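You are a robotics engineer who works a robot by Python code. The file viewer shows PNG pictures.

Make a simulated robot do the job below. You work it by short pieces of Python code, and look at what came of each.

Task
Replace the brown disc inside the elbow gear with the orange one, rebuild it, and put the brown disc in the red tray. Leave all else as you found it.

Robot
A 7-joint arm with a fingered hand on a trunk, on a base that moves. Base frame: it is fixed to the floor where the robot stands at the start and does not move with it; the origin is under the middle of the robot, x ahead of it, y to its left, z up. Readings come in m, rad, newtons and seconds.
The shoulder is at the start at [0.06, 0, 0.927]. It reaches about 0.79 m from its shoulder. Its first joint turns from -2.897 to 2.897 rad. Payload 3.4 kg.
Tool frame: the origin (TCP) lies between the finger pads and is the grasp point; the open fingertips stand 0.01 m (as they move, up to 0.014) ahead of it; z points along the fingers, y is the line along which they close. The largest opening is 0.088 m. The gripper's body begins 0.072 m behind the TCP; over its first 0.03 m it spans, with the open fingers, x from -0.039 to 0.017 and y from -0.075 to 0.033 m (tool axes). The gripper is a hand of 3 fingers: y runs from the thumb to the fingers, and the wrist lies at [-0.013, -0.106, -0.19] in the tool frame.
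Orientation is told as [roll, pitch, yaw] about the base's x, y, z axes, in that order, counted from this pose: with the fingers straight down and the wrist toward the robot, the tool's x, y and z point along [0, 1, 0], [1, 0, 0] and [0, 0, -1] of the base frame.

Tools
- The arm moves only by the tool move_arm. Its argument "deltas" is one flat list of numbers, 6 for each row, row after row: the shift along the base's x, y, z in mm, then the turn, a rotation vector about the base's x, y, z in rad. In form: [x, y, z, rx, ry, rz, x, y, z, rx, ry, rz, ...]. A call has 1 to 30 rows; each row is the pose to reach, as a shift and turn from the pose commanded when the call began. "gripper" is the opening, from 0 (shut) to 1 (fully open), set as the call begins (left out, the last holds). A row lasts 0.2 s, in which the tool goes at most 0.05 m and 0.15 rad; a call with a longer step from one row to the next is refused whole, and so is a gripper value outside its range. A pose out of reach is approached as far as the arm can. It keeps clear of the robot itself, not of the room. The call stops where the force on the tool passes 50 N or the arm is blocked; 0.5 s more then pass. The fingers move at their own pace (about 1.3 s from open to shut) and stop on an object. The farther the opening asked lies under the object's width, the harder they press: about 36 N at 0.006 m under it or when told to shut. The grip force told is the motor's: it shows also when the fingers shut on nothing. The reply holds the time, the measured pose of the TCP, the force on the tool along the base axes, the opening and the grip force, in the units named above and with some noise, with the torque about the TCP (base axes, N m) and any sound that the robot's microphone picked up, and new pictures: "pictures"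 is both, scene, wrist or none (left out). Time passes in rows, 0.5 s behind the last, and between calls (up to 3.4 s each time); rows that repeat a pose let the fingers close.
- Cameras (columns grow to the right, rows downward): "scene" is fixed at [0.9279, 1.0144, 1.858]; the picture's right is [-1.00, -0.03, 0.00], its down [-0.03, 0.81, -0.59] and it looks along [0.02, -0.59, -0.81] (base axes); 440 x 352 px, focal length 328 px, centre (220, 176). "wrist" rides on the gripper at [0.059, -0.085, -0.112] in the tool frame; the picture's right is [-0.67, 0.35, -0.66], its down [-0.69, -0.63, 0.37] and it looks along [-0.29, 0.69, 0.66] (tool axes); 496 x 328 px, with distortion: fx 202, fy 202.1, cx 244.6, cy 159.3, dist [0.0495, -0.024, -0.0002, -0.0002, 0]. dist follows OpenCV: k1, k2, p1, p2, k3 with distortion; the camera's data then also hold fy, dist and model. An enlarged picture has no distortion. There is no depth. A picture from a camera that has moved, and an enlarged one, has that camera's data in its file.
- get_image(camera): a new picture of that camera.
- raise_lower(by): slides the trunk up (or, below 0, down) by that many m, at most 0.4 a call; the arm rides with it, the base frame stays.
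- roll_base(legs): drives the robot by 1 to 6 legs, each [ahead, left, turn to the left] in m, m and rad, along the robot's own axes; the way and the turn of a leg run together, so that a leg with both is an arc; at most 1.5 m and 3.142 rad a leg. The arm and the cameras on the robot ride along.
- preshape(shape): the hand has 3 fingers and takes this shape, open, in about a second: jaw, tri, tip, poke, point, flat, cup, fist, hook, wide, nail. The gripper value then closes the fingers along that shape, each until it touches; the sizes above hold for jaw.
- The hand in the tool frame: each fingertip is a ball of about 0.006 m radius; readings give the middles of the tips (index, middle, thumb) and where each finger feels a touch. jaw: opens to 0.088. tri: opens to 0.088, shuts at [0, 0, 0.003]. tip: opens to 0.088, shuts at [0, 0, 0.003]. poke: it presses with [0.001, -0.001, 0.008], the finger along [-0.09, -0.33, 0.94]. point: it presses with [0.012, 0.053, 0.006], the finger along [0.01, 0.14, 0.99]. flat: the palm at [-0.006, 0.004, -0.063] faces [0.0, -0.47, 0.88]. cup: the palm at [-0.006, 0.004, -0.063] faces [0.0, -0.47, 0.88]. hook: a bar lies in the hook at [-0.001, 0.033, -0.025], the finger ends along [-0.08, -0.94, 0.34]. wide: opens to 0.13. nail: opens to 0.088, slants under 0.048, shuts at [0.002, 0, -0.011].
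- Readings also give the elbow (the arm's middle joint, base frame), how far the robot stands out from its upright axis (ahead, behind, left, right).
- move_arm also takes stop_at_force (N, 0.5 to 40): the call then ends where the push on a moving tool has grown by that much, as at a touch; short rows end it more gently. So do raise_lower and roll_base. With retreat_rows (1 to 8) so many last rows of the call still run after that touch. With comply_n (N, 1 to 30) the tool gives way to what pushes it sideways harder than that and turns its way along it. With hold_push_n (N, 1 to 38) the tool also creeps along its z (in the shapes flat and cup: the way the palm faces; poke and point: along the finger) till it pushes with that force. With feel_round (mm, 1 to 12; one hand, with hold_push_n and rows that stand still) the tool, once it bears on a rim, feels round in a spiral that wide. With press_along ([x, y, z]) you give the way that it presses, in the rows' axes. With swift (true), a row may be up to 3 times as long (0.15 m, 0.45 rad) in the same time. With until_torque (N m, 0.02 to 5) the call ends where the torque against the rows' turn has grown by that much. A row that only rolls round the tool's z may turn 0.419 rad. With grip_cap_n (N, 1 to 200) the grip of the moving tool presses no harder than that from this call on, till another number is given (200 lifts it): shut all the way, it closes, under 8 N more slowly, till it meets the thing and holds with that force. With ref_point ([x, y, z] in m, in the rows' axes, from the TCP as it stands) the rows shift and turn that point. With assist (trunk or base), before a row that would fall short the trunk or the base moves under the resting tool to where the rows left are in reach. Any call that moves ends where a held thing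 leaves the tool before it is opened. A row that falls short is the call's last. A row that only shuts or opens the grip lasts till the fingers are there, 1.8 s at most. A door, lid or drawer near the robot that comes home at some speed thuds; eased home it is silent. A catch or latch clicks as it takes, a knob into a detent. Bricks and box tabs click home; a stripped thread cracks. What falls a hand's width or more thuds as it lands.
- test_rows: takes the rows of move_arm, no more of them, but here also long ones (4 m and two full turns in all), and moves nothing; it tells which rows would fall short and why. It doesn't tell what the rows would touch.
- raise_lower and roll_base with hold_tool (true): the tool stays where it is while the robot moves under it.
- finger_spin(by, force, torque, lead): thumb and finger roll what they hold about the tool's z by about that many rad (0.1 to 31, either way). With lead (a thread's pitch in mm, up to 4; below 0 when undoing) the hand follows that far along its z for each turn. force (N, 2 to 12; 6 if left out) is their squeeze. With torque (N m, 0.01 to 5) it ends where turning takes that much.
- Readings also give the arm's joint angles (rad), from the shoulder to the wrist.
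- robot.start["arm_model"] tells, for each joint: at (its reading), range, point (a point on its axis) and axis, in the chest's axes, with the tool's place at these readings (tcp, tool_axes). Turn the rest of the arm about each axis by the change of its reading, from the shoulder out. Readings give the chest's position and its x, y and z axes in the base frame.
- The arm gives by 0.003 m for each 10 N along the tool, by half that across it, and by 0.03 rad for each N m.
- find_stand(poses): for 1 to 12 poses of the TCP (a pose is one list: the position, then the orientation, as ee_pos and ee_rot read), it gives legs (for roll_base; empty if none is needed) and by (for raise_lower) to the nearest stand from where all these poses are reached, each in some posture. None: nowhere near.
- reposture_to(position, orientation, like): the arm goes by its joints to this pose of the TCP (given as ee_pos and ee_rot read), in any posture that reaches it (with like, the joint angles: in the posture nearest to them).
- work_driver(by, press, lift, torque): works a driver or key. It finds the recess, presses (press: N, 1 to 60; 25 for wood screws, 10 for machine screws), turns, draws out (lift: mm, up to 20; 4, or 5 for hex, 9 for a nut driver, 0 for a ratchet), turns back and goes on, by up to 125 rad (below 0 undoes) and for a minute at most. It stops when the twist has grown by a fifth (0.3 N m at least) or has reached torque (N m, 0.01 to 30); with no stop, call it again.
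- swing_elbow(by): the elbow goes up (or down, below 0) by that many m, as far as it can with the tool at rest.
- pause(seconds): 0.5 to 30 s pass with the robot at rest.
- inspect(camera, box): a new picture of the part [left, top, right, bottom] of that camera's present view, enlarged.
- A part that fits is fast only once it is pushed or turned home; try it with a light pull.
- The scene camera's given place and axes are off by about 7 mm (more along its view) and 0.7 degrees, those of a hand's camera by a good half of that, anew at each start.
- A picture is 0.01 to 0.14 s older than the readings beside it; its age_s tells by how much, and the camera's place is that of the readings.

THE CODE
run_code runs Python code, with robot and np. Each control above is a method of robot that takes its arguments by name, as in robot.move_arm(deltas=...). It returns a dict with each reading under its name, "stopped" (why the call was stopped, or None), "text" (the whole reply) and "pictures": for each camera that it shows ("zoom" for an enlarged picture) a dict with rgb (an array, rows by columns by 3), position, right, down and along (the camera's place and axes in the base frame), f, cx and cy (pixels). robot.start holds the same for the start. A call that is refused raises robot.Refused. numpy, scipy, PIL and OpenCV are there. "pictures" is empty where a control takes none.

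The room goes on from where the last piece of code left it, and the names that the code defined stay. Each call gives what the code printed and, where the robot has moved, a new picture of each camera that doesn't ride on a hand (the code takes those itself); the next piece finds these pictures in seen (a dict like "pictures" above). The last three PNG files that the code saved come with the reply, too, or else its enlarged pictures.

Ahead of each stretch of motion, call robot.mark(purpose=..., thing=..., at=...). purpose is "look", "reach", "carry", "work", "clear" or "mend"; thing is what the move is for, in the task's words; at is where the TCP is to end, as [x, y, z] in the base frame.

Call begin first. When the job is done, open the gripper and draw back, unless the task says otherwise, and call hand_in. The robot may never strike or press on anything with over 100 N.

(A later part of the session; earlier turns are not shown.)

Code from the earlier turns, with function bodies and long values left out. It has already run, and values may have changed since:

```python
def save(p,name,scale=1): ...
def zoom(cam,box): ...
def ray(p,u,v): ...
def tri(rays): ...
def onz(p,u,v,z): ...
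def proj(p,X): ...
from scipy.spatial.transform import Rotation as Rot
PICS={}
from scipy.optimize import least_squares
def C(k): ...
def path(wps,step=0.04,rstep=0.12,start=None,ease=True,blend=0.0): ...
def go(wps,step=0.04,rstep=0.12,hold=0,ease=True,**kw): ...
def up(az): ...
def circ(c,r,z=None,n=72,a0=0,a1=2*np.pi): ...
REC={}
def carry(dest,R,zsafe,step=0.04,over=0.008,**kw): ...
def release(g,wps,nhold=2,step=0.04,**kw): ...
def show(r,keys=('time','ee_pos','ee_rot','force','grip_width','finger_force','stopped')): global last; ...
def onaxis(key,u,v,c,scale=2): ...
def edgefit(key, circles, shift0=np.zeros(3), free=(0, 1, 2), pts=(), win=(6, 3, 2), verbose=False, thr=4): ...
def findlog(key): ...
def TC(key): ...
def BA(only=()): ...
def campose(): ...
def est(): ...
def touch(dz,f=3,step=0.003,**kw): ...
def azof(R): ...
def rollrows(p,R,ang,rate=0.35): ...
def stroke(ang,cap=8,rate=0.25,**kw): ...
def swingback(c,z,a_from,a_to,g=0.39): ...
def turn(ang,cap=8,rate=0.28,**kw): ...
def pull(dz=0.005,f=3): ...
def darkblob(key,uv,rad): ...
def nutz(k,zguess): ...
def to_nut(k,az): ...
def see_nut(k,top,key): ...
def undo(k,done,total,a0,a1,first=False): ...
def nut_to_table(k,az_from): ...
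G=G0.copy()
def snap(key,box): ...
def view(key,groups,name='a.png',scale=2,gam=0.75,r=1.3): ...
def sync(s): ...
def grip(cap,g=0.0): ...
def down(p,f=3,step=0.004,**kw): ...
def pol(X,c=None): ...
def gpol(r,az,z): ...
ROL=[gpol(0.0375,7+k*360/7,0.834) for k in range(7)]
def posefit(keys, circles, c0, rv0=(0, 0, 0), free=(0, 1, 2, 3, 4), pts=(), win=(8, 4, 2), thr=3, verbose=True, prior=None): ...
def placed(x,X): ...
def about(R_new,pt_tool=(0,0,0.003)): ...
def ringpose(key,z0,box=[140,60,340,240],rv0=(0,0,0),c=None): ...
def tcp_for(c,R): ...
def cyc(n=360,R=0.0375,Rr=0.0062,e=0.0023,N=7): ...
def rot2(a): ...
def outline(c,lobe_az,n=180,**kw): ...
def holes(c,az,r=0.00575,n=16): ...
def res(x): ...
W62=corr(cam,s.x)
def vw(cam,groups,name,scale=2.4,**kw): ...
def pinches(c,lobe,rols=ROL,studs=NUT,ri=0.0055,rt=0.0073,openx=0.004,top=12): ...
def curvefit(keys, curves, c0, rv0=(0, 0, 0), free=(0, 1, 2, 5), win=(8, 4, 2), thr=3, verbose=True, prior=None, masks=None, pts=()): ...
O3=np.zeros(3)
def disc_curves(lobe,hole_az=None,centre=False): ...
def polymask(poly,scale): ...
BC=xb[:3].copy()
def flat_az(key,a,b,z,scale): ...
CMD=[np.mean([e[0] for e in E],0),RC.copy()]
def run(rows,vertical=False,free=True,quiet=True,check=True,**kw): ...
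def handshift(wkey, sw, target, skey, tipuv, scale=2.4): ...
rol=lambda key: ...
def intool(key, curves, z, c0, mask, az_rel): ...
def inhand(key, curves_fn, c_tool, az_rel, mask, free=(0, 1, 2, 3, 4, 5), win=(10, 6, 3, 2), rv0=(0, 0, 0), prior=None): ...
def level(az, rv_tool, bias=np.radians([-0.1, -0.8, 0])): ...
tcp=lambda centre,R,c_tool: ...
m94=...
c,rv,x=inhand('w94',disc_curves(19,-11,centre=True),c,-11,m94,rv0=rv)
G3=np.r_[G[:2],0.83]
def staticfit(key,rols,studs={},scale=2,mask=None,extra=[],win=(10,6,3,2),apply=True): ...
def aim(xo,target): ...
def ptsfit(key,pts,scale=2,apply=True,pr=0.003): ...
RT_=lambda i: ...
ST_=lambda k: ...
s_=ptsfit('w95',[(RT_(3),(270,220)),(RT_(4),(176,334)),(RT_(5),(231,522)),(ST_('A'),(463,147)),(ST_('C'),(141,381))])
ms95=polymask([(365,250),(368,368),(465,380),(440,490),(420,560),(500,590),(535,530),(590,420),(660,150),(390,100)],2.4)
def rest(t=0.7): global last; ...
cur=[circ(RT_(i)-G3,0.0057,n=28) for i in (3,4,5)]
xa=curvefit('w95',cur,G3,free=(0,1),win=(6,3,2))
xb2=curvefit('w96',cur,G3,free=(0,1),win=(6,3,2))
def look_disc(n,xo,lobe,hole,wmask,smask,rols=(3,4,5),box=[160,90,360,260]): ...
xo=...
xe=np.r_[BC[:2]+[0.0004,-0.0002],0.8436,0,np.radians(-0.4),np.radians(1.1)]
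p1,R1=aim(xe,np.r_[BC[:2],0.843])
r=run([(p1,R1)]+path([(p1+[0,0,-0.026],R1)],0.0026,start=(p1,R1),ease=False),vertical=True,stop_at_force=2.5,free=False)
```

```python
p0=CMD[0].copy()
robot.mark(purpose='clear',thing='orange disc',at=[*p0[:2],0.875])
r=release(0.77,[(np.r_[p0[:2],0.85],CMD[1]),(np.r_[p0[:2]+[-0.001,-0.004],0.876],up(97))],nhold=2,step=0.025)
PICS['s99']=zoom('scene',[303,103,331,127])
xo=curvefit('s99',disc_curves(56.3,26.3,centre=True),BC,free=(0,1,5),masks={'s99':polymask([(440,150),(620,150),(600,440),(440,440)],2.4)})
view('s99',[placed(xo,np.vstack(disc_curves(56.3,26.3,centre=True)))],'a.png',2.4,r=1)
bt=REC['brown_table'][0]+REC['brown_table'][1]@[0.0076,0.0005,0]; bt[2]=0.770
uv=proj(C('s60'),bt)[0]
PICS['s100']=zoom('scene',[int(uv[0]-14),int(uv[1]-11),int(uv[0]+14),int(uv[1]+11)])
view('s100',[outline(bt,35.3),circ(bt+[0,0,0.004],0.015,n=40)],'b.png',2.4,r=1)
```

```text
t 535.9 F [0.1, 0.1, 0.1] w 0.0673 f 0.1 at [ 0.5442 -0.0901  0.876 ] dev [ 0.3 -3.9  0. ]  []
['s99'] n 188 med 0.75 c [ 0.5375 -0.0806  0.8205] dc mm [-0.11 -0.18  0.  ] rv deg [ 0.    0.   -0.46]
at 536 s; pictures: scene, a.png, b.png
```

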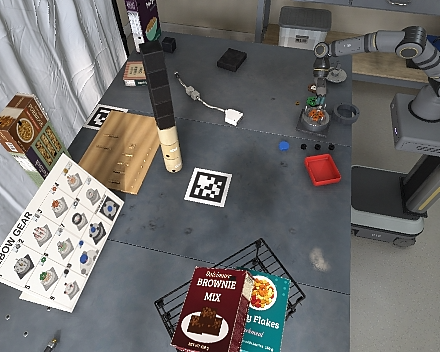

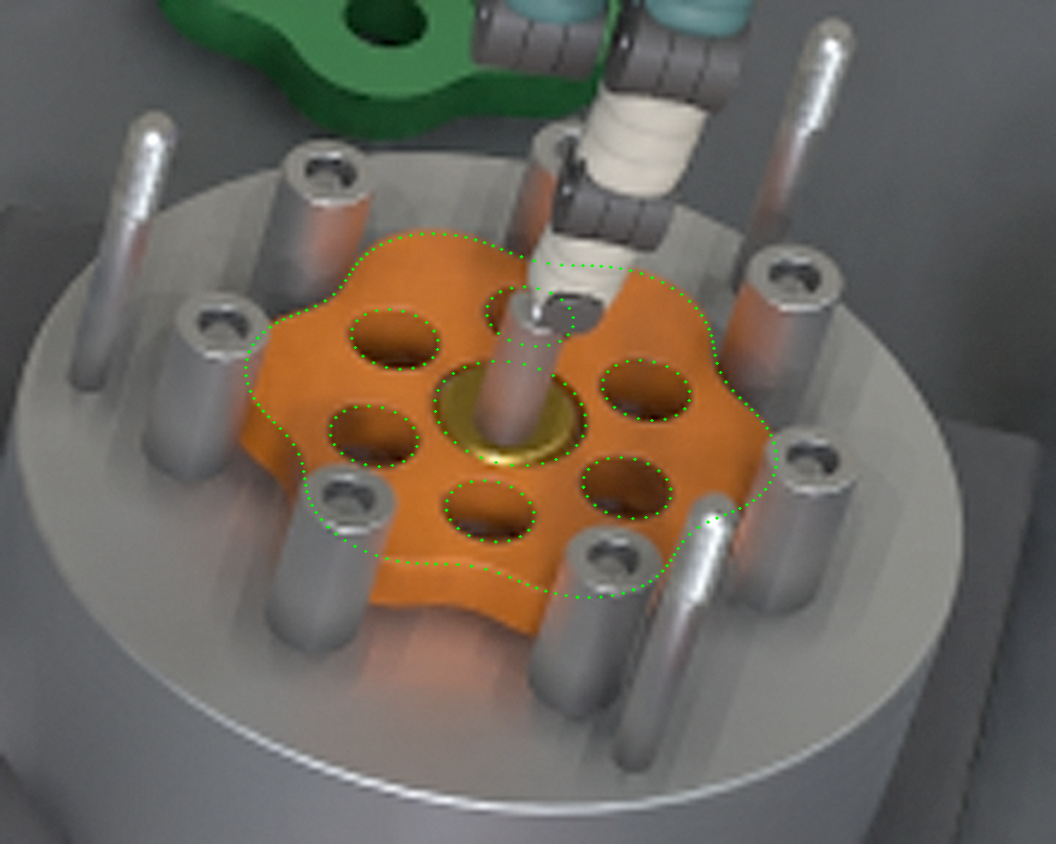

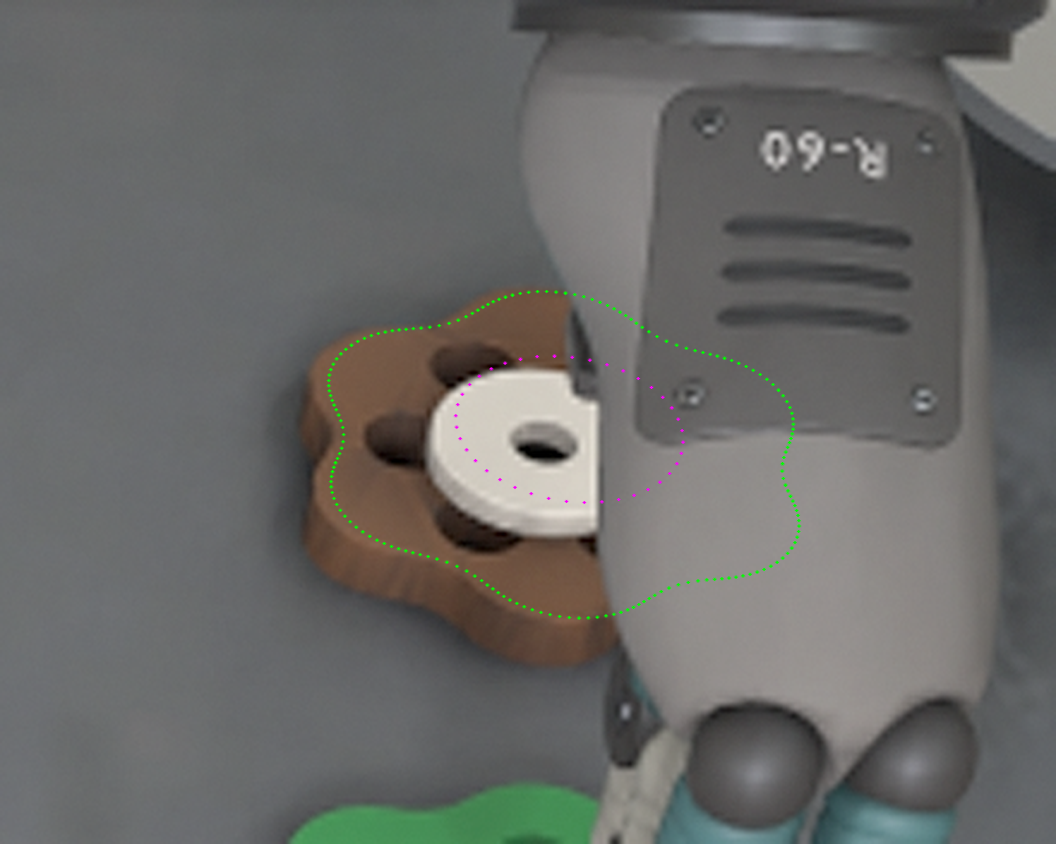

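```python
OSEAT=xo[:3].copy(); OSAZ=26.3+np.degrees(xo[5])
WT=onz(C('s100'),543/2.4,441/2.4,0.774)+[-0.0015,0.0003,0]; print(WT)
RW=up(35.3)
robot.mark(purpose='reach',thing='white washer of the elbow gear',at=[*WT[:2],0.774])
last=robot.preshape(shape='nail'); print(last['fingertips'],last['grip_width'])
p0=CMD[0].copy(); v=WT-p0; v[2]=0
r=go([(np.r_[(p0+v*0.45)[:2],0.874],up(70)),(np.r_[(p0+v*0.92)[:2],0.825],up(40)),(np.r_[WT[:2],0.800],RW),(np.r_[WT[:2],0.790],RW)],step=0.032,rstep=0.13,gripper=0.455,hold=1)
print(r['fingertips'])
snap('w101',[180,120,340,250])
uv=proj(C('s60'),WT+[0,0,0.012])[0]
PICS['s101']=zoom('scene',[int(uv[0]-14),int(uv[1]-11),int(uv[0]+14),int(uv[1]+11)])
view('w101',[circ(WT,0.015,n=40),circ(WT,0.0044,n=16),CMD[0]+np.array(r['fingertips'])[[0,2]]@CMD[1].T],'a.png',2.4,r=1); view('s101',[CMD[0]+np.array(r['fingertips'])[[0,2]]@CMD[1].T],'b.png',2.4)
```

```text
[ 0.5029 -0.3254  0.774 ]
[[0.0003, 0.0488, 0.0022], [-0.0071, -0.0029, -0.0403], [-0.0002, -0.0505, 0.0014]] 0.0763
  t 539.3 F [0.9, 0.0, 0.4] w 0.0405 f 0.1 at [ 0.5032 -0.3264  0.7899] dev [ 0.3 -1.1 -0.1]  []
[[0.0003, 0.0256, -0.0099], [-0.0073, -0.0027, -0.039], [0.0006, -0.0268, -0.0121]]
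at 539 s; pictures: scene, a.png, b.png
```

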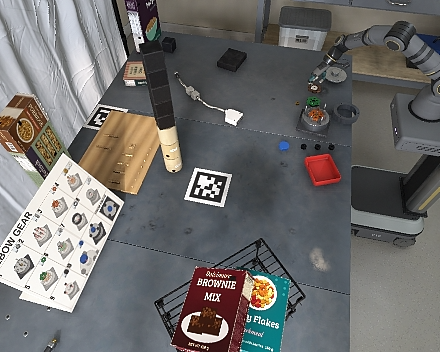

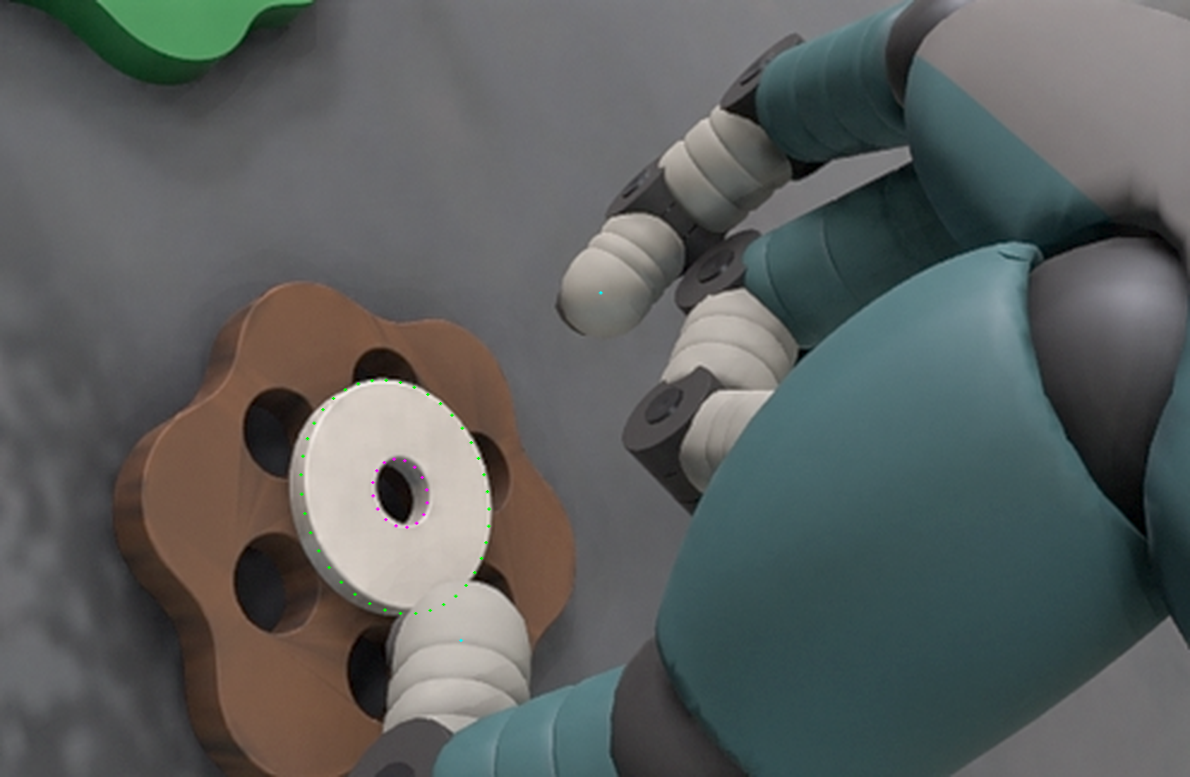

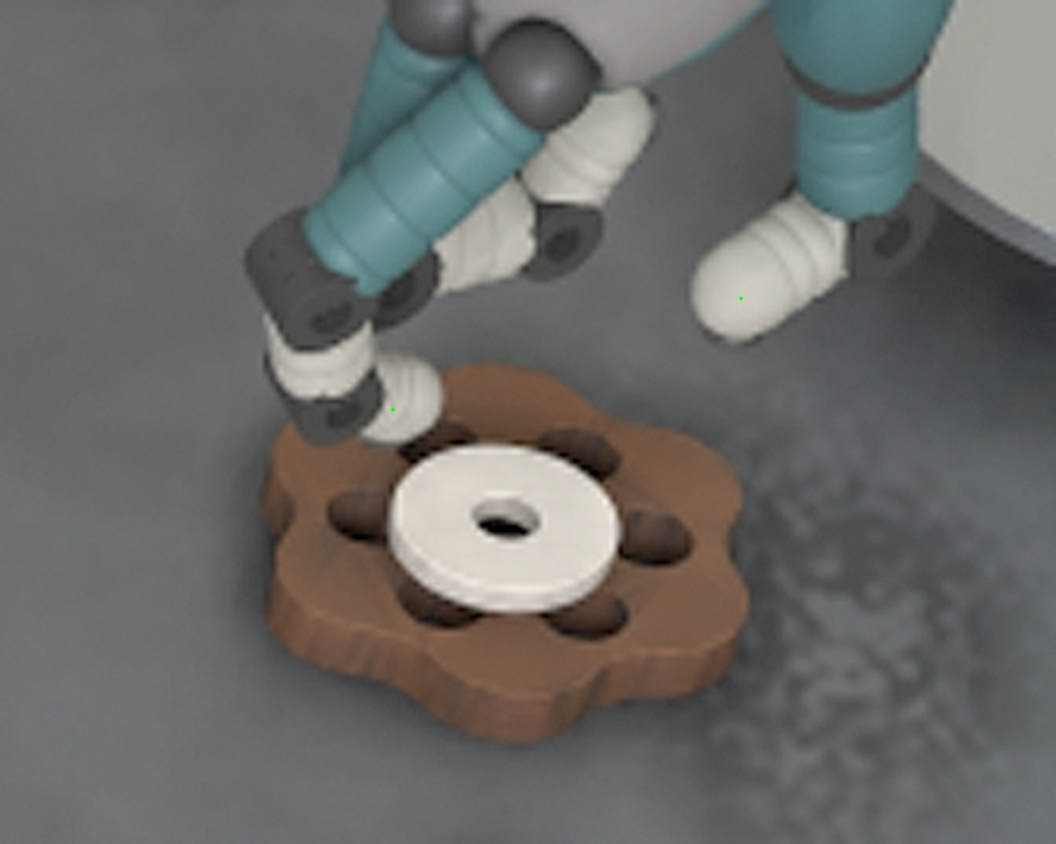

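```python
x=curvefit('w101',[circ(O3,0.015,n=50),circ(O3,0.0044,n=20)],WT,free=(0,1),win=(5,3,2),masks={'w101':polymask([(385,620),(430,575),(520,580),(560,777),(370,777)],2.4)})
tw=x[:2]+(RW@np.array([-0.0003,0.0006,0]))[:2]
r=run(path([(np.r_[tw,0.775],RW),(np.r_[tw,0.761],RW)],0.004,ease=False),vertical=True,stop_at_force=3,free=False)
print(r['fingertips'],r.get('touch'))
r=run([(CMD[0].copy(),RW)],gripper=0.0,grip_cap_n=5,hold_push_n=3,free=False); print(r['fingertips'],r.get('touch'))
snap('w102',[200,150,300,225]); view('w102',[],'a.png',2)
PICS['s102']=zoom('scene',[int(uv[0]-14),int(uv[1]-11),int(uv[0]+14),int(uv[1]+11)]); save(PICS['s102'],'b.png',2.4)
```

```text
['w101'] n 59 med 0.26 c [ 0.5035 -0.3254  0.774 ] dc mm [ 0.57 -0.01  0.  ] rv deg [0. 0. 0.]
  t 541.7 F [-0.2, 0.2, 0.0] w 0.0405 f 0.1 at [ 0.5035 -0.3263  0.7651] dev [-0.6 -0.9  4.1] STOP stopped in row 8: the force on the tool changed by as much as was aske []
[[0.0007, 0.0258, -0.0114], [-0.0073, -0.0027, -0.039], [0.0006, -0.0268, -0.0121]] [[0.0043, 0.0243, -0.0038], None, None]
  t 543.4 F [0.0, -0.7, 2.6] w 0.0236 f 5.2 at [ 0.5033 -0.3264  0.7651] dev [-0.8 -1.   0.1]  []
[[0.0021, 0.017, -0.0102], [-0.0078, -0.0033, -0.0439], [0.0008, -0.0202, -0.0108]] [[0.0, 0.0143, -0.0071], None, [-0.0001, -0.0155, -0.0065]]
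at 543 s; pictures: scene, a.png, b.png
```

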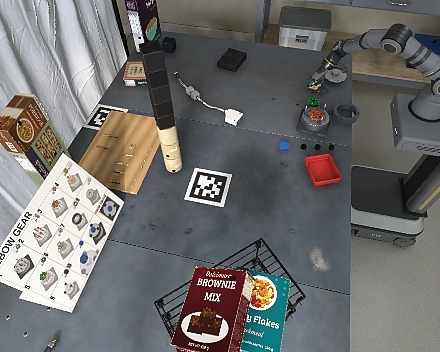

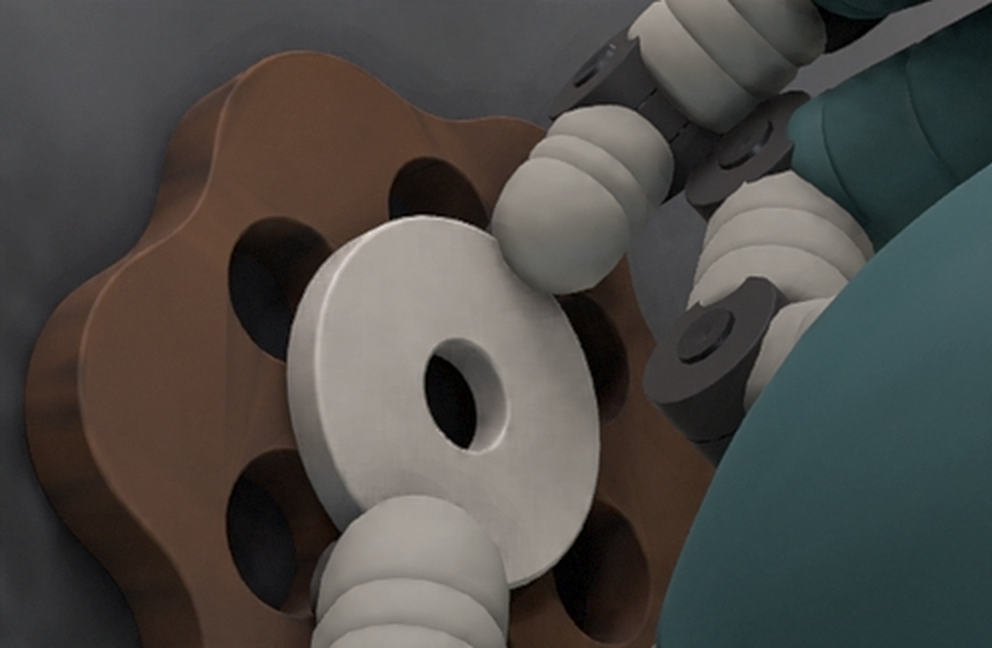

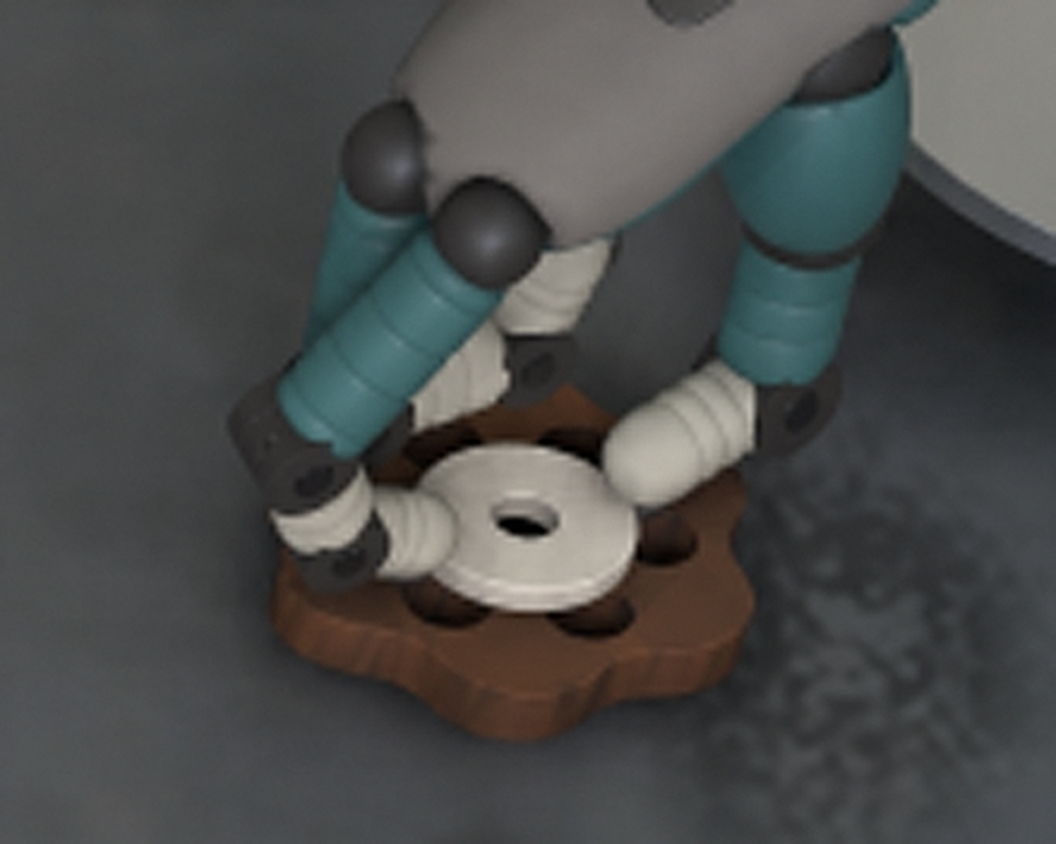

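```python
CMD[1]=RW.copy()
robot.mark(purpose='carry',thing='white washer of the elbow gear',at=[*G[:2],0.831])
r=run(path([(CMD[0]+[0,0,0.016],RW)],0.008,ease=False)); print(r['fingertips'],r.get('touch'))
snap('w103',[200,150,300,225]); view('w103',[],'a.png',2)
PICS['s103']=zoom('scene',[int(uv[0]-14),int(uv[1]-11),int(uv[0]+14),int(uv[1]+11)]); save(PICS['s103'],'b.png',2.4)
```

```text
t 544.6 F [0.7, -0.6, 0.0] w 0.0228 f 5.0 at [ 0.5036 -0.3248  0.7805] dev [ 0.3  1.6 -0.6]  []
[[0.0021, 0.017, -0.0102], [-0.0066, -0.003, -0.0484], [0.0008, -0.0202, -0.0108]] [[0.0004, 0.0131, -0.0045], None, [-0.0013, -0.0157, -0.0047]]
at 545 s; pictures: scene, a.png, b.png
```

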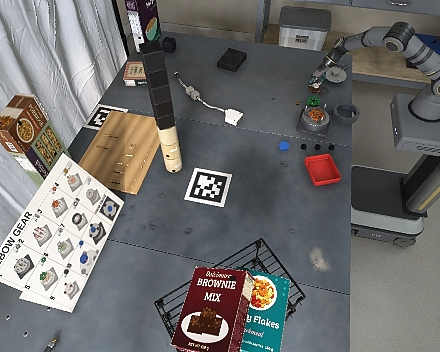

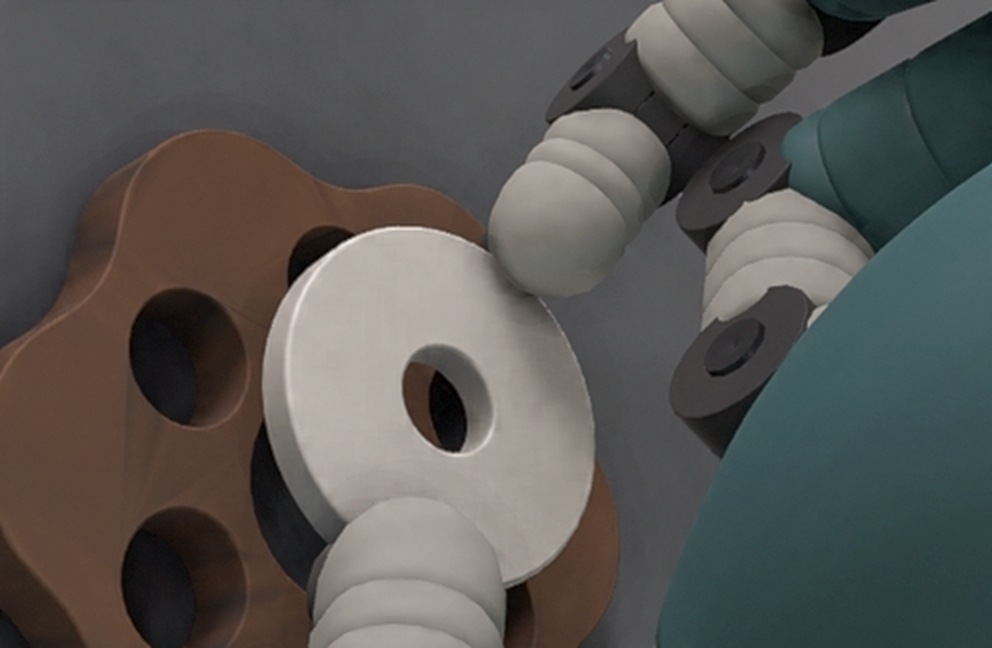

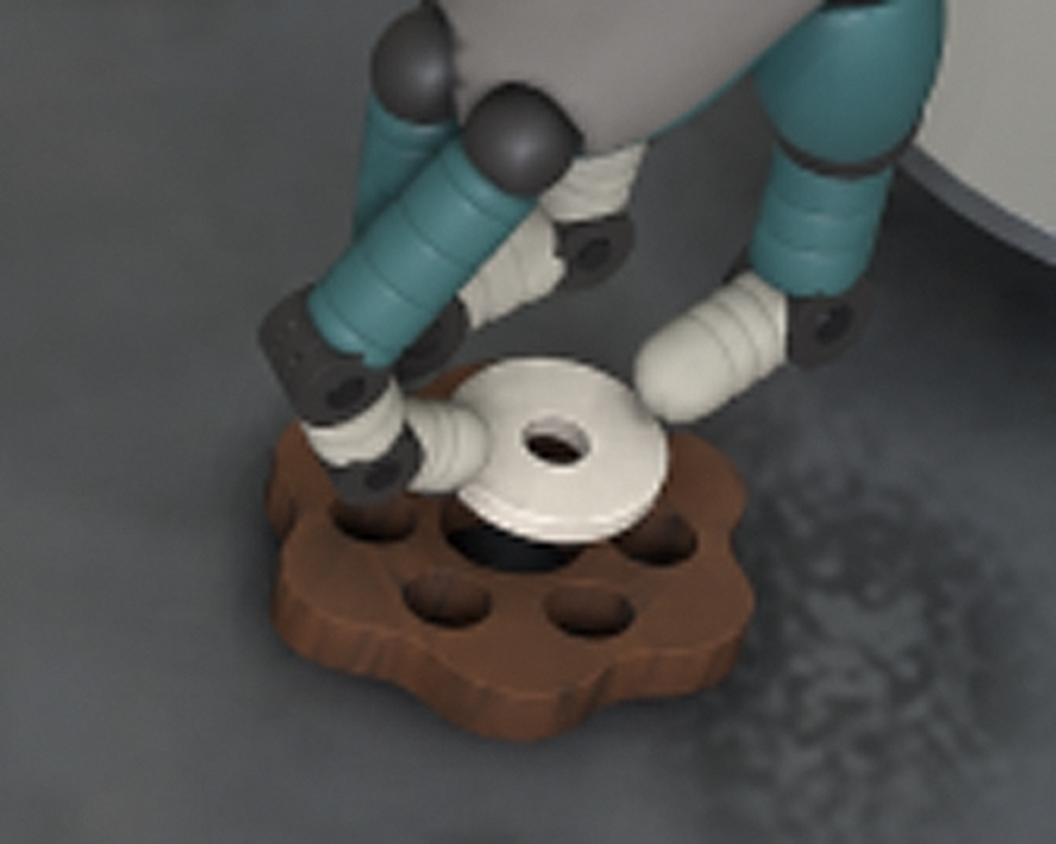

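```python
mw=polymask([(305,600),(330,535),(380,495),(460,495),(505,545),(515,648),(305,648)],2)
mw2=polymask([(480,220),(500,270),(545,300),(620,290),(600,150),(500,150)],2)
WC=[circ(O3,0.0148,n=70),circ(O3,0.0046,n=30)]
for k,rv0 in (('w102',(0,0,0)),('w103',(0,-0.12,0))):
    cw,rvw,x=inhand(k,WC,[0.0,-0.001,-0.008],0,lambda uv:mw(uv) and mw2(uv),free=(0,1,2,3,4),rv0=rv0,win=(10,6,3,2))
view('w_t',[placed(x,np.vstack(WC))],'a.png',scale=2,r=1)
xs=curvefit('s103',WC,CMD[0]+CMD[1]@cw,CMD[1]@rvw,free=(0,1,3,4),win=(10,6,3,2),masks={'s103':lambda uv:polymask([(400,390),(495,400),(495,490),(400,500)],2.4)(uv) and polymask([(630,340),(720,340),(720,430),(630,430)],2.4)(uv)})
print(np.degrees(CMD[1].T@xs[3:]))
view('s103',[placed(xs,np.vstack(WC))],'b.png',2.4,r=1)
```

```text
w102 centre in tool mm [ 1.67 -2.7  -9.05] rot about tool axes deg [-0.01 -0.7   0.  ] az of holes rel. hand 0.0
w103 centre in tool mm [  3.21  -3.92 -11.01] rot about tool axes deg [  7.13 -14.99   0.  ] az of holes rel. hand 0.0
['s103'] n 23 med 0.6 c [ 0.4971 -0.3255  0.7918] dc mm [-1.51 -1.29  0.  ] rv deg [-42.75  26.7    0.01]
[ 41.7439 -28.2497   0.0289]
at 545 s; pictures: a.png, b.png
```

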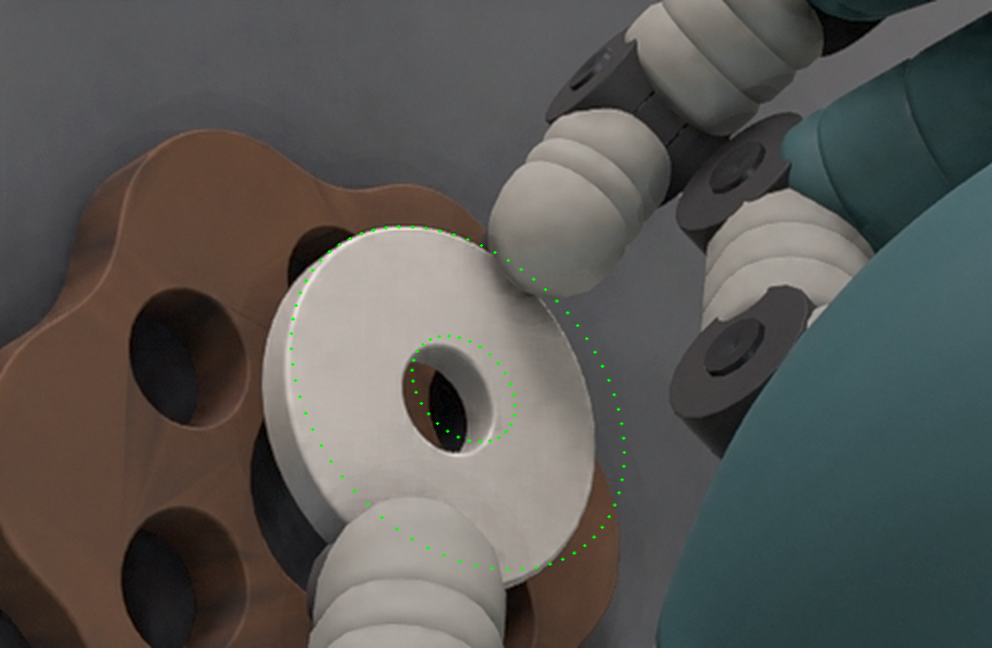

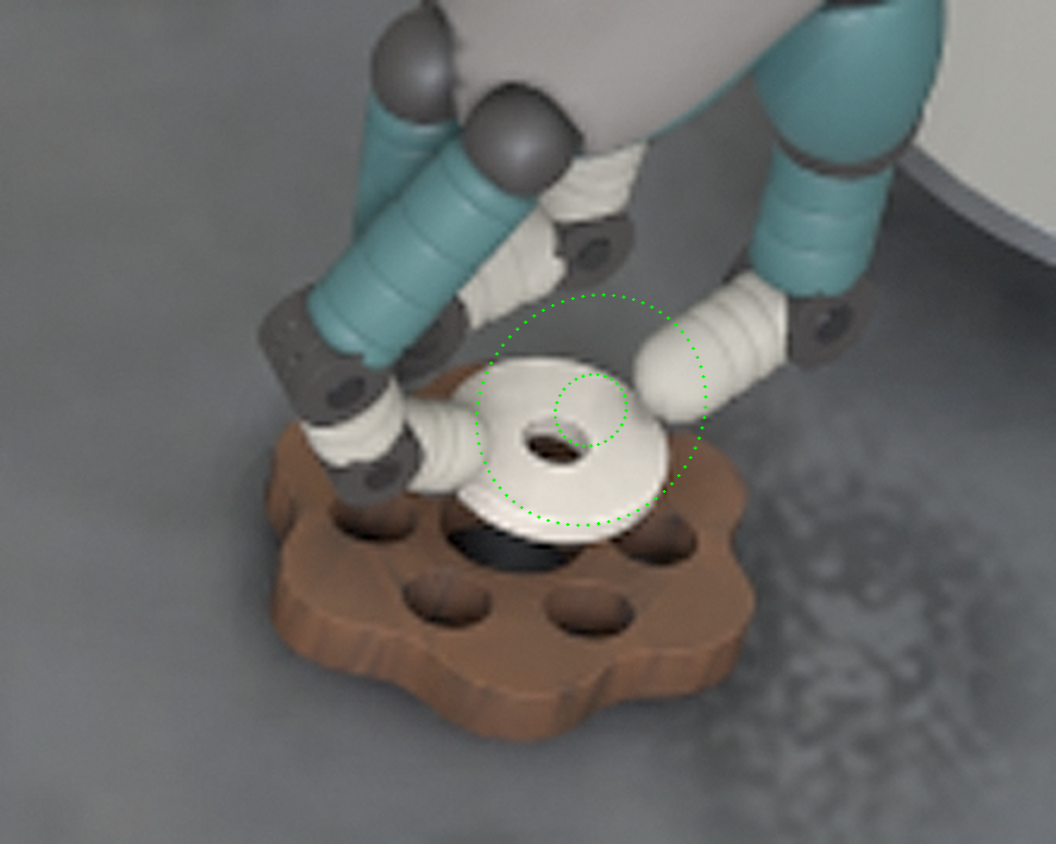

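```python
def ringfit_tool(key,groups,c0,scale=2,pr_z=None):
    cam=TC(key); rays=[(ray(cam,u/scale,v/scale),r_) for r_,L in groups for u,v in L]
    def res(x):
        n=Rot.from_rotvec([x[3],x[4],0]).apply([0,0,1.]); out=[]
        for (o,d),r_ in rays:
            P=o+d*((x[:3]-o)@n)/(d@n); out.append((np.linalg.norm(P-x[:3])-r_)/0.0002)
        if pr_z: out.append((x[2]-pr_z[0])/pr_z[1])
        return out
    f=least_squares(res,np.r_[c0,0,0],x_scale=[.001]*3+[.01]*2); print(key,(f.x[:3]*1000).round(2),np.degrees(f.x[3:]).round(1),'rms',np.sqrt(np.mean(f.fun**2)).round(2)); return f.x[:3],np.r_[f.x[3:],0]
o103=[(287,385),(292,320),(315,265),(360,235),(410,227),(470,240),(560,325),(585,380),(595,440),(585,500),(555,555),(520,582),(308,470)]
i103=[(403,385),(410,355),(435,344),(470,360),(490,395),(492,430),(475,452),(450,455),(420,435)]
cw,rvw=ringfit_tool('w103',[(0.0149,o103),(0.0045,i103)],[0,0,-0.007],pr_z=(-0.0075,0.0007))
cw,rvw,x=inhand('w103',WC,cw,0,lambda uv:mw(uv) and mw2(uv),free=(0,1,2,3,4),rv0=rvw,win=(3,2),prior=[1,1,0.0004,1,1,1])
view('w_t',[placed(x,np.vstack(WC))],'a.png',scale=2,r=1)
```

```text
w103 [ 1.87 -2.75 -7.13] [-0.6 -6.5] rms 0.62
w103 centre in tool mm [ 1.86 -2.59 -7.  ] rot about tool axes deg [-0.09 -7.79  0.  ] az of holes rel. hand 0.0
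at 545 s; pictures: a.png
```

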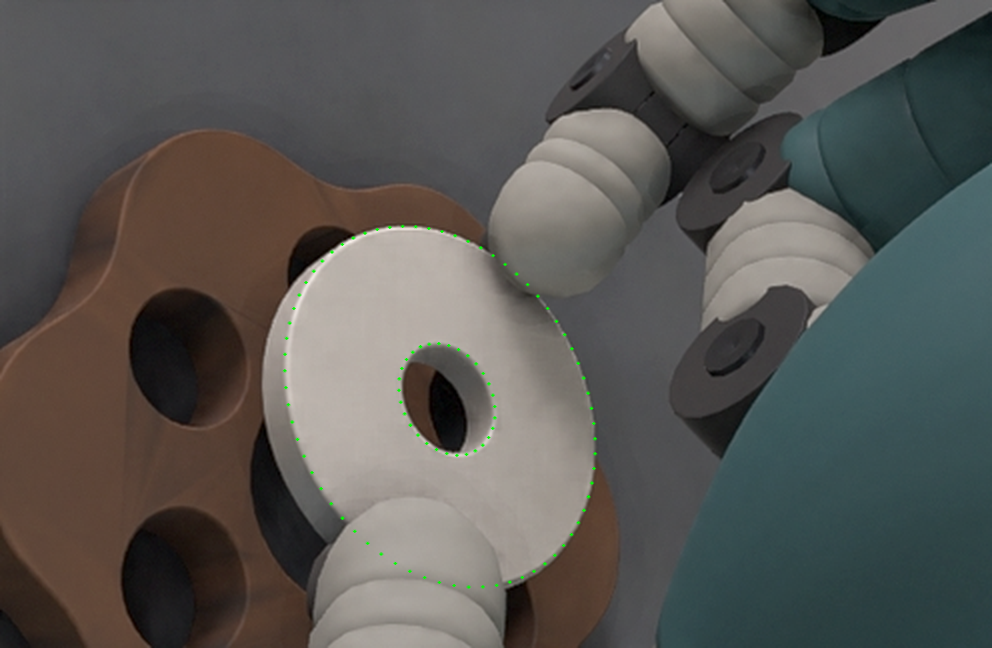

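```python
rest(1.5); print(last['fingertips'],last.get('touch'))
snap('w104',[200,150,300,225])
cw2,rvw2,x=inhand('w104',WC,cw,0,lambda uv:mw(uv) and mw2(uv),free=(0,1,2,3,4),rv0=rvw,win=(5,3,2),prior=[1,1,0.0004,1,1,1])
view('w_t',[placed(x,np.vstack(WC))],'a.png',scale=2,r=1)
```

```text
[[0.0021, 0.017, -0.0102], [-0.0066, -0.003, -0.0484], [0.0008, -0.0202, -0.0108]] [[0.0, 0.0128, -0.0053], None, [-0.0008, -0.0158, -0.0041]]
w104 centre in tool mm [ 1.97 -2.83 -7.26] rot about tool axes deg [-0.14 -7.38  0.  ] az of holes rel. hand 0.0
at 546 s; pictures: scene, a.png
```

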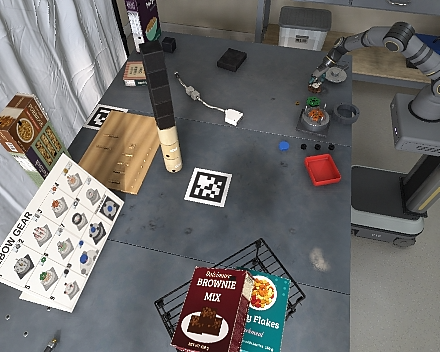

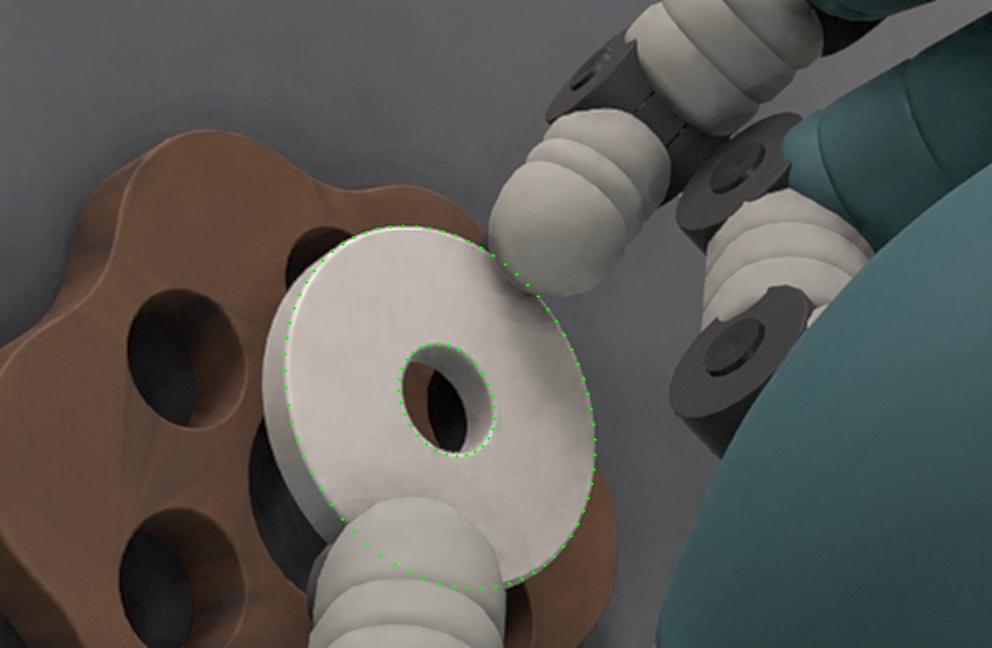

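```python
cw=np.array([0.0013,-0.0018,-0.006])
RWI=level(30,[0,np.radians(-6.8),0])
SH=np.array([0.5389,-0.0785])
hov=tcp(np.r_[SH,0.8525],RWI,cw); p0=CMD[0].copy(); v=hov-p0; v[2]=0
robot.mark(purpose='carry',thing='white washer of the elbow gear',at=list(tcp(np.r_[SH,0.839],RWI,cw)))
r=go([(np.r_[(p0+v*0.1)[:2],0.812],RW),(np.r_[(p0+v*0.55)[:2],0.866],RWI),(np.r_[(p0+v*0.93)[:2],0.866],RWI),(np.r_[hov[:2],0.858],RWI),(hov,RWI)],step=0.024,hold=1)
rest(0.5)
snap('w105',[200,150,300,225]); PICS['s105']=zoom('scene',[307,101,329,119])
snap('w106',[160,90,360,260])
Wm=lambda:CMD[0]+(Rot.from_rotvec(rvw).apply(np.vstack(WC))+cw)@CMD[1].T
shaft=[circ(np.r_[SH,0.8405],0.004,n=16),[np.r_[SH,0.843]]]
view('w105',[Wm()]+shaft,'a.png',2,r=1); view('s105',[Wm()]+shaft,'b.png',2.4,r=1)
view('w106',[np.vstack([circ(RT_(i),0.0057,n=16) for i in range(7)]),[ST_(k) for k in 'ABC']],'c.png',2,r=1)
```

```text
t 549.3 F [0.4, 0.0, 0.4] w 0.0216 f 5.2 at [ 0.5404 -0.0787  0.845 ] dev [-0.4 -0.2 -1.4]  []
at 550 s; pictures: scene, a.png, b.png, c.png
```

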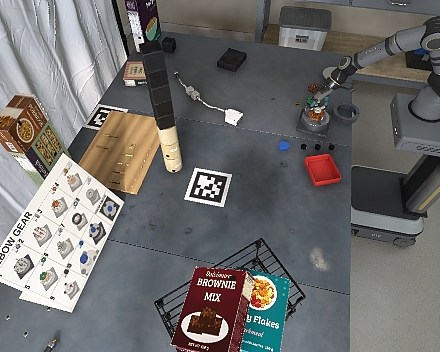

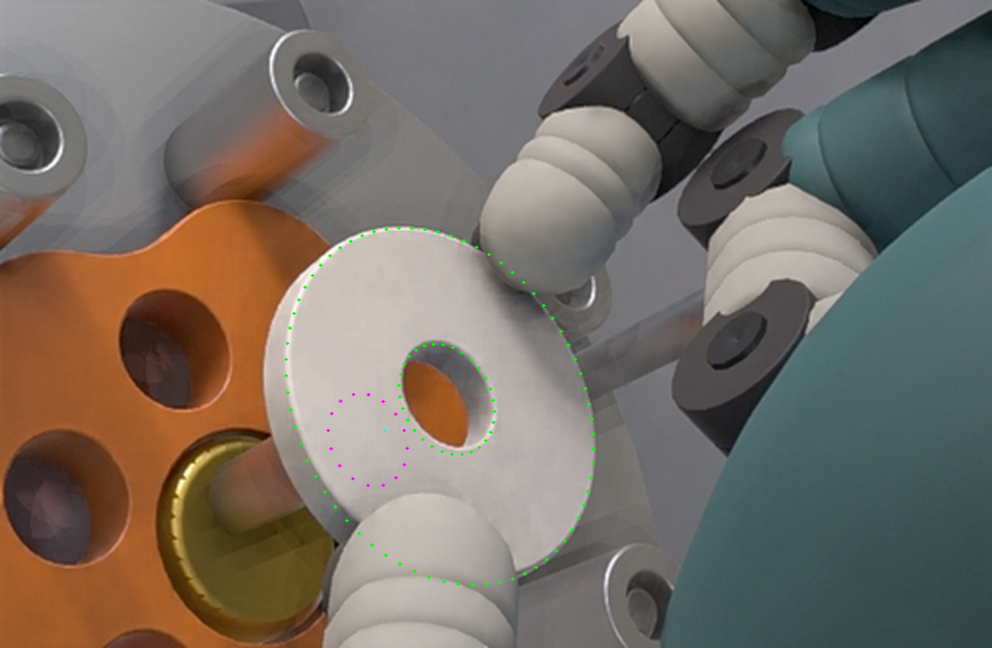

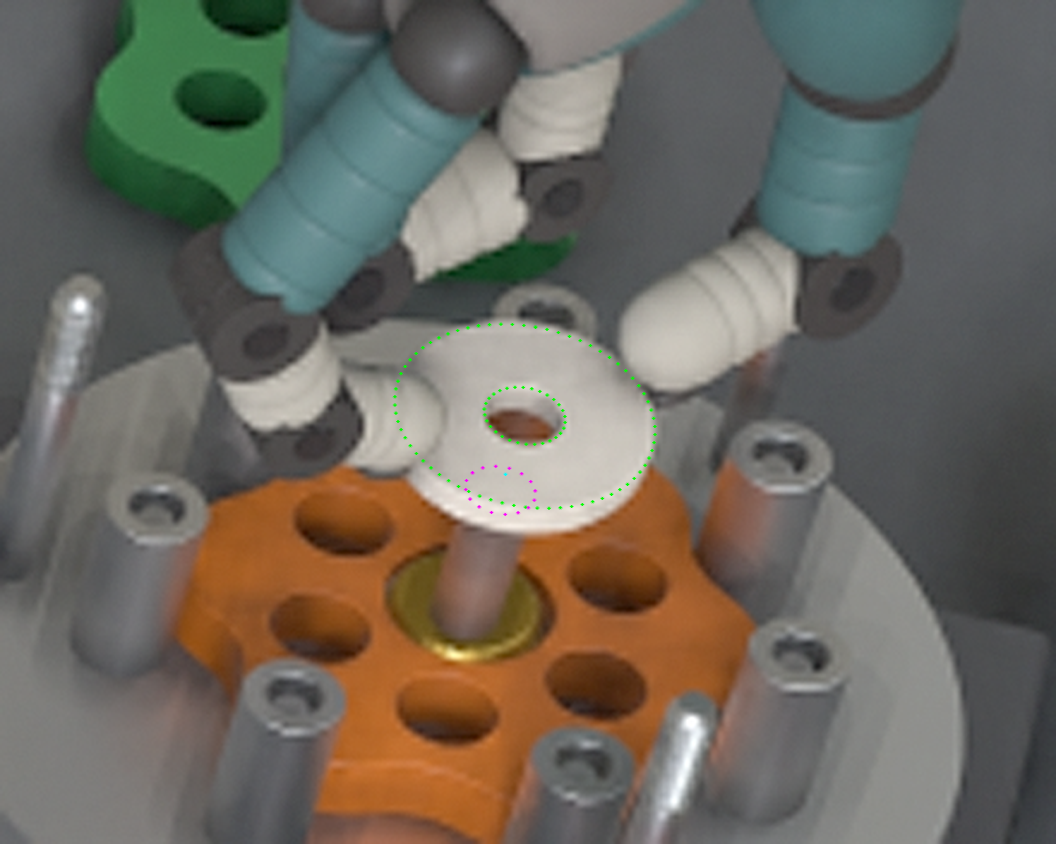

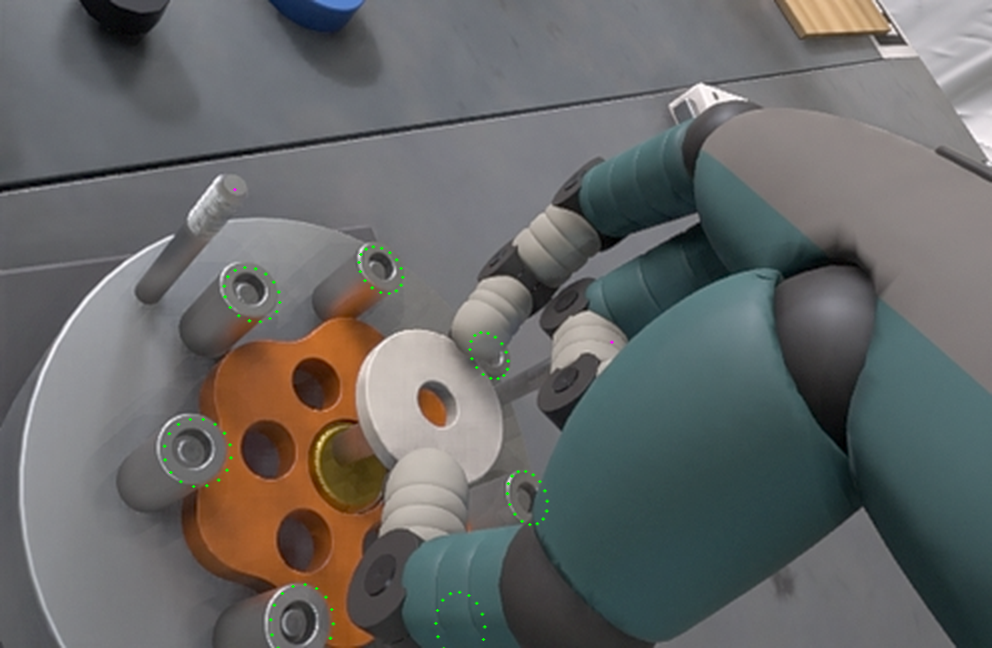

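```python
m106=polymask([(352,380),(375,335),(450,325),(480,270),(992,100),(992,648),(345,648),(350,560),(385,470)],2)
cur=[circ(RT_(i)-G3,0.0057,n=28) for i in (1,2,3,4)]+[c_+OSEAT-G3 for c_ in disc_curves(OSAZ+30,OSAZ)[1:]]
xa=curvefit('w106',cur,G3,free=(0,1,2),win=(6,3,2),masks={'w106':m106})
for k in ('w105','w106'): PICS[k]['position']=PICS[k]['position']-(xa[:3]-G3)
c0=CMD[0]-(xa[:3]-G3)+CMD[1]@cw
msw=lambda uv:polymask([(340,360),(445,375),(445,470),(340,480)],2.4)(uv) and polymask([(615,290),(720,290),(720,405),(635,405)],2.4)(uv)
xw=curvefit(['w105','s105'],WC,c0,free=(0,1,2,3,4),win=(5,3,2),masks={'w105':lambda uv:mw(uv) and mw2(uv),'s105':msw})
# the shaft's tip, from earlier pictures that show it
ptsA=[ray(C('s91'),541/2.4,309/2.4),ray(C('w96'),466/2.4,449/2.4)]
print('shaft tip',tri(ptsA))
q=dict(PICS['w62']); print(tri([ray(C('s62'),567/2.4,400/2.4),ray(W62,654/2.4,386/2.4)]))
print('roller mean',np.mean(ROL,0),'base circle',curvefit('s91',[circ(O3,0.06,n=120)],np.r_[G[:2],0.8125],free=(0,1))[:2])
view('s105',[placed(xw,np.vstack(WC))]+shaft,'b.png',2.4,r=1); view('s91',shaft,'a.png',2.4,r=1)
```

```text
['w106'] n 127 med 0.51 c [ 0.5371 -0.0781  0.8323] dc mm [-1.53  0.64  2.33] rv deg [0. 0. 0.]
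['w105', 's105'] n 114 med 0.47 c [ 0.5402 -0.0788  0.8501] dc mm [-0.06  0.41  0.42] rv deg [-4.34  1.4   0.  ]
shaft tip (array([ 0.539 , -0.0778,  0.8412]), [np.float64(0.00024410294866275466), np.float64(0.00024410294866270053)])
(array([ 0.5392, -0.078 ,  0.8417]), [np.float64(0.0003808221139918911), np.float64(0.0003808221139916008)])
['s91'] n 102 med 0.41 c [ 0.5392 -0.0776  0.8125] dc mm [0.49 1.09 0.  ] rv deg [0. 0. 0.]
roller mean [ 0.5387 -0.0787  0.834 ] base circle [ 0.5392 -0.0776]
at 550 s; pictures: b.png, a.png
```

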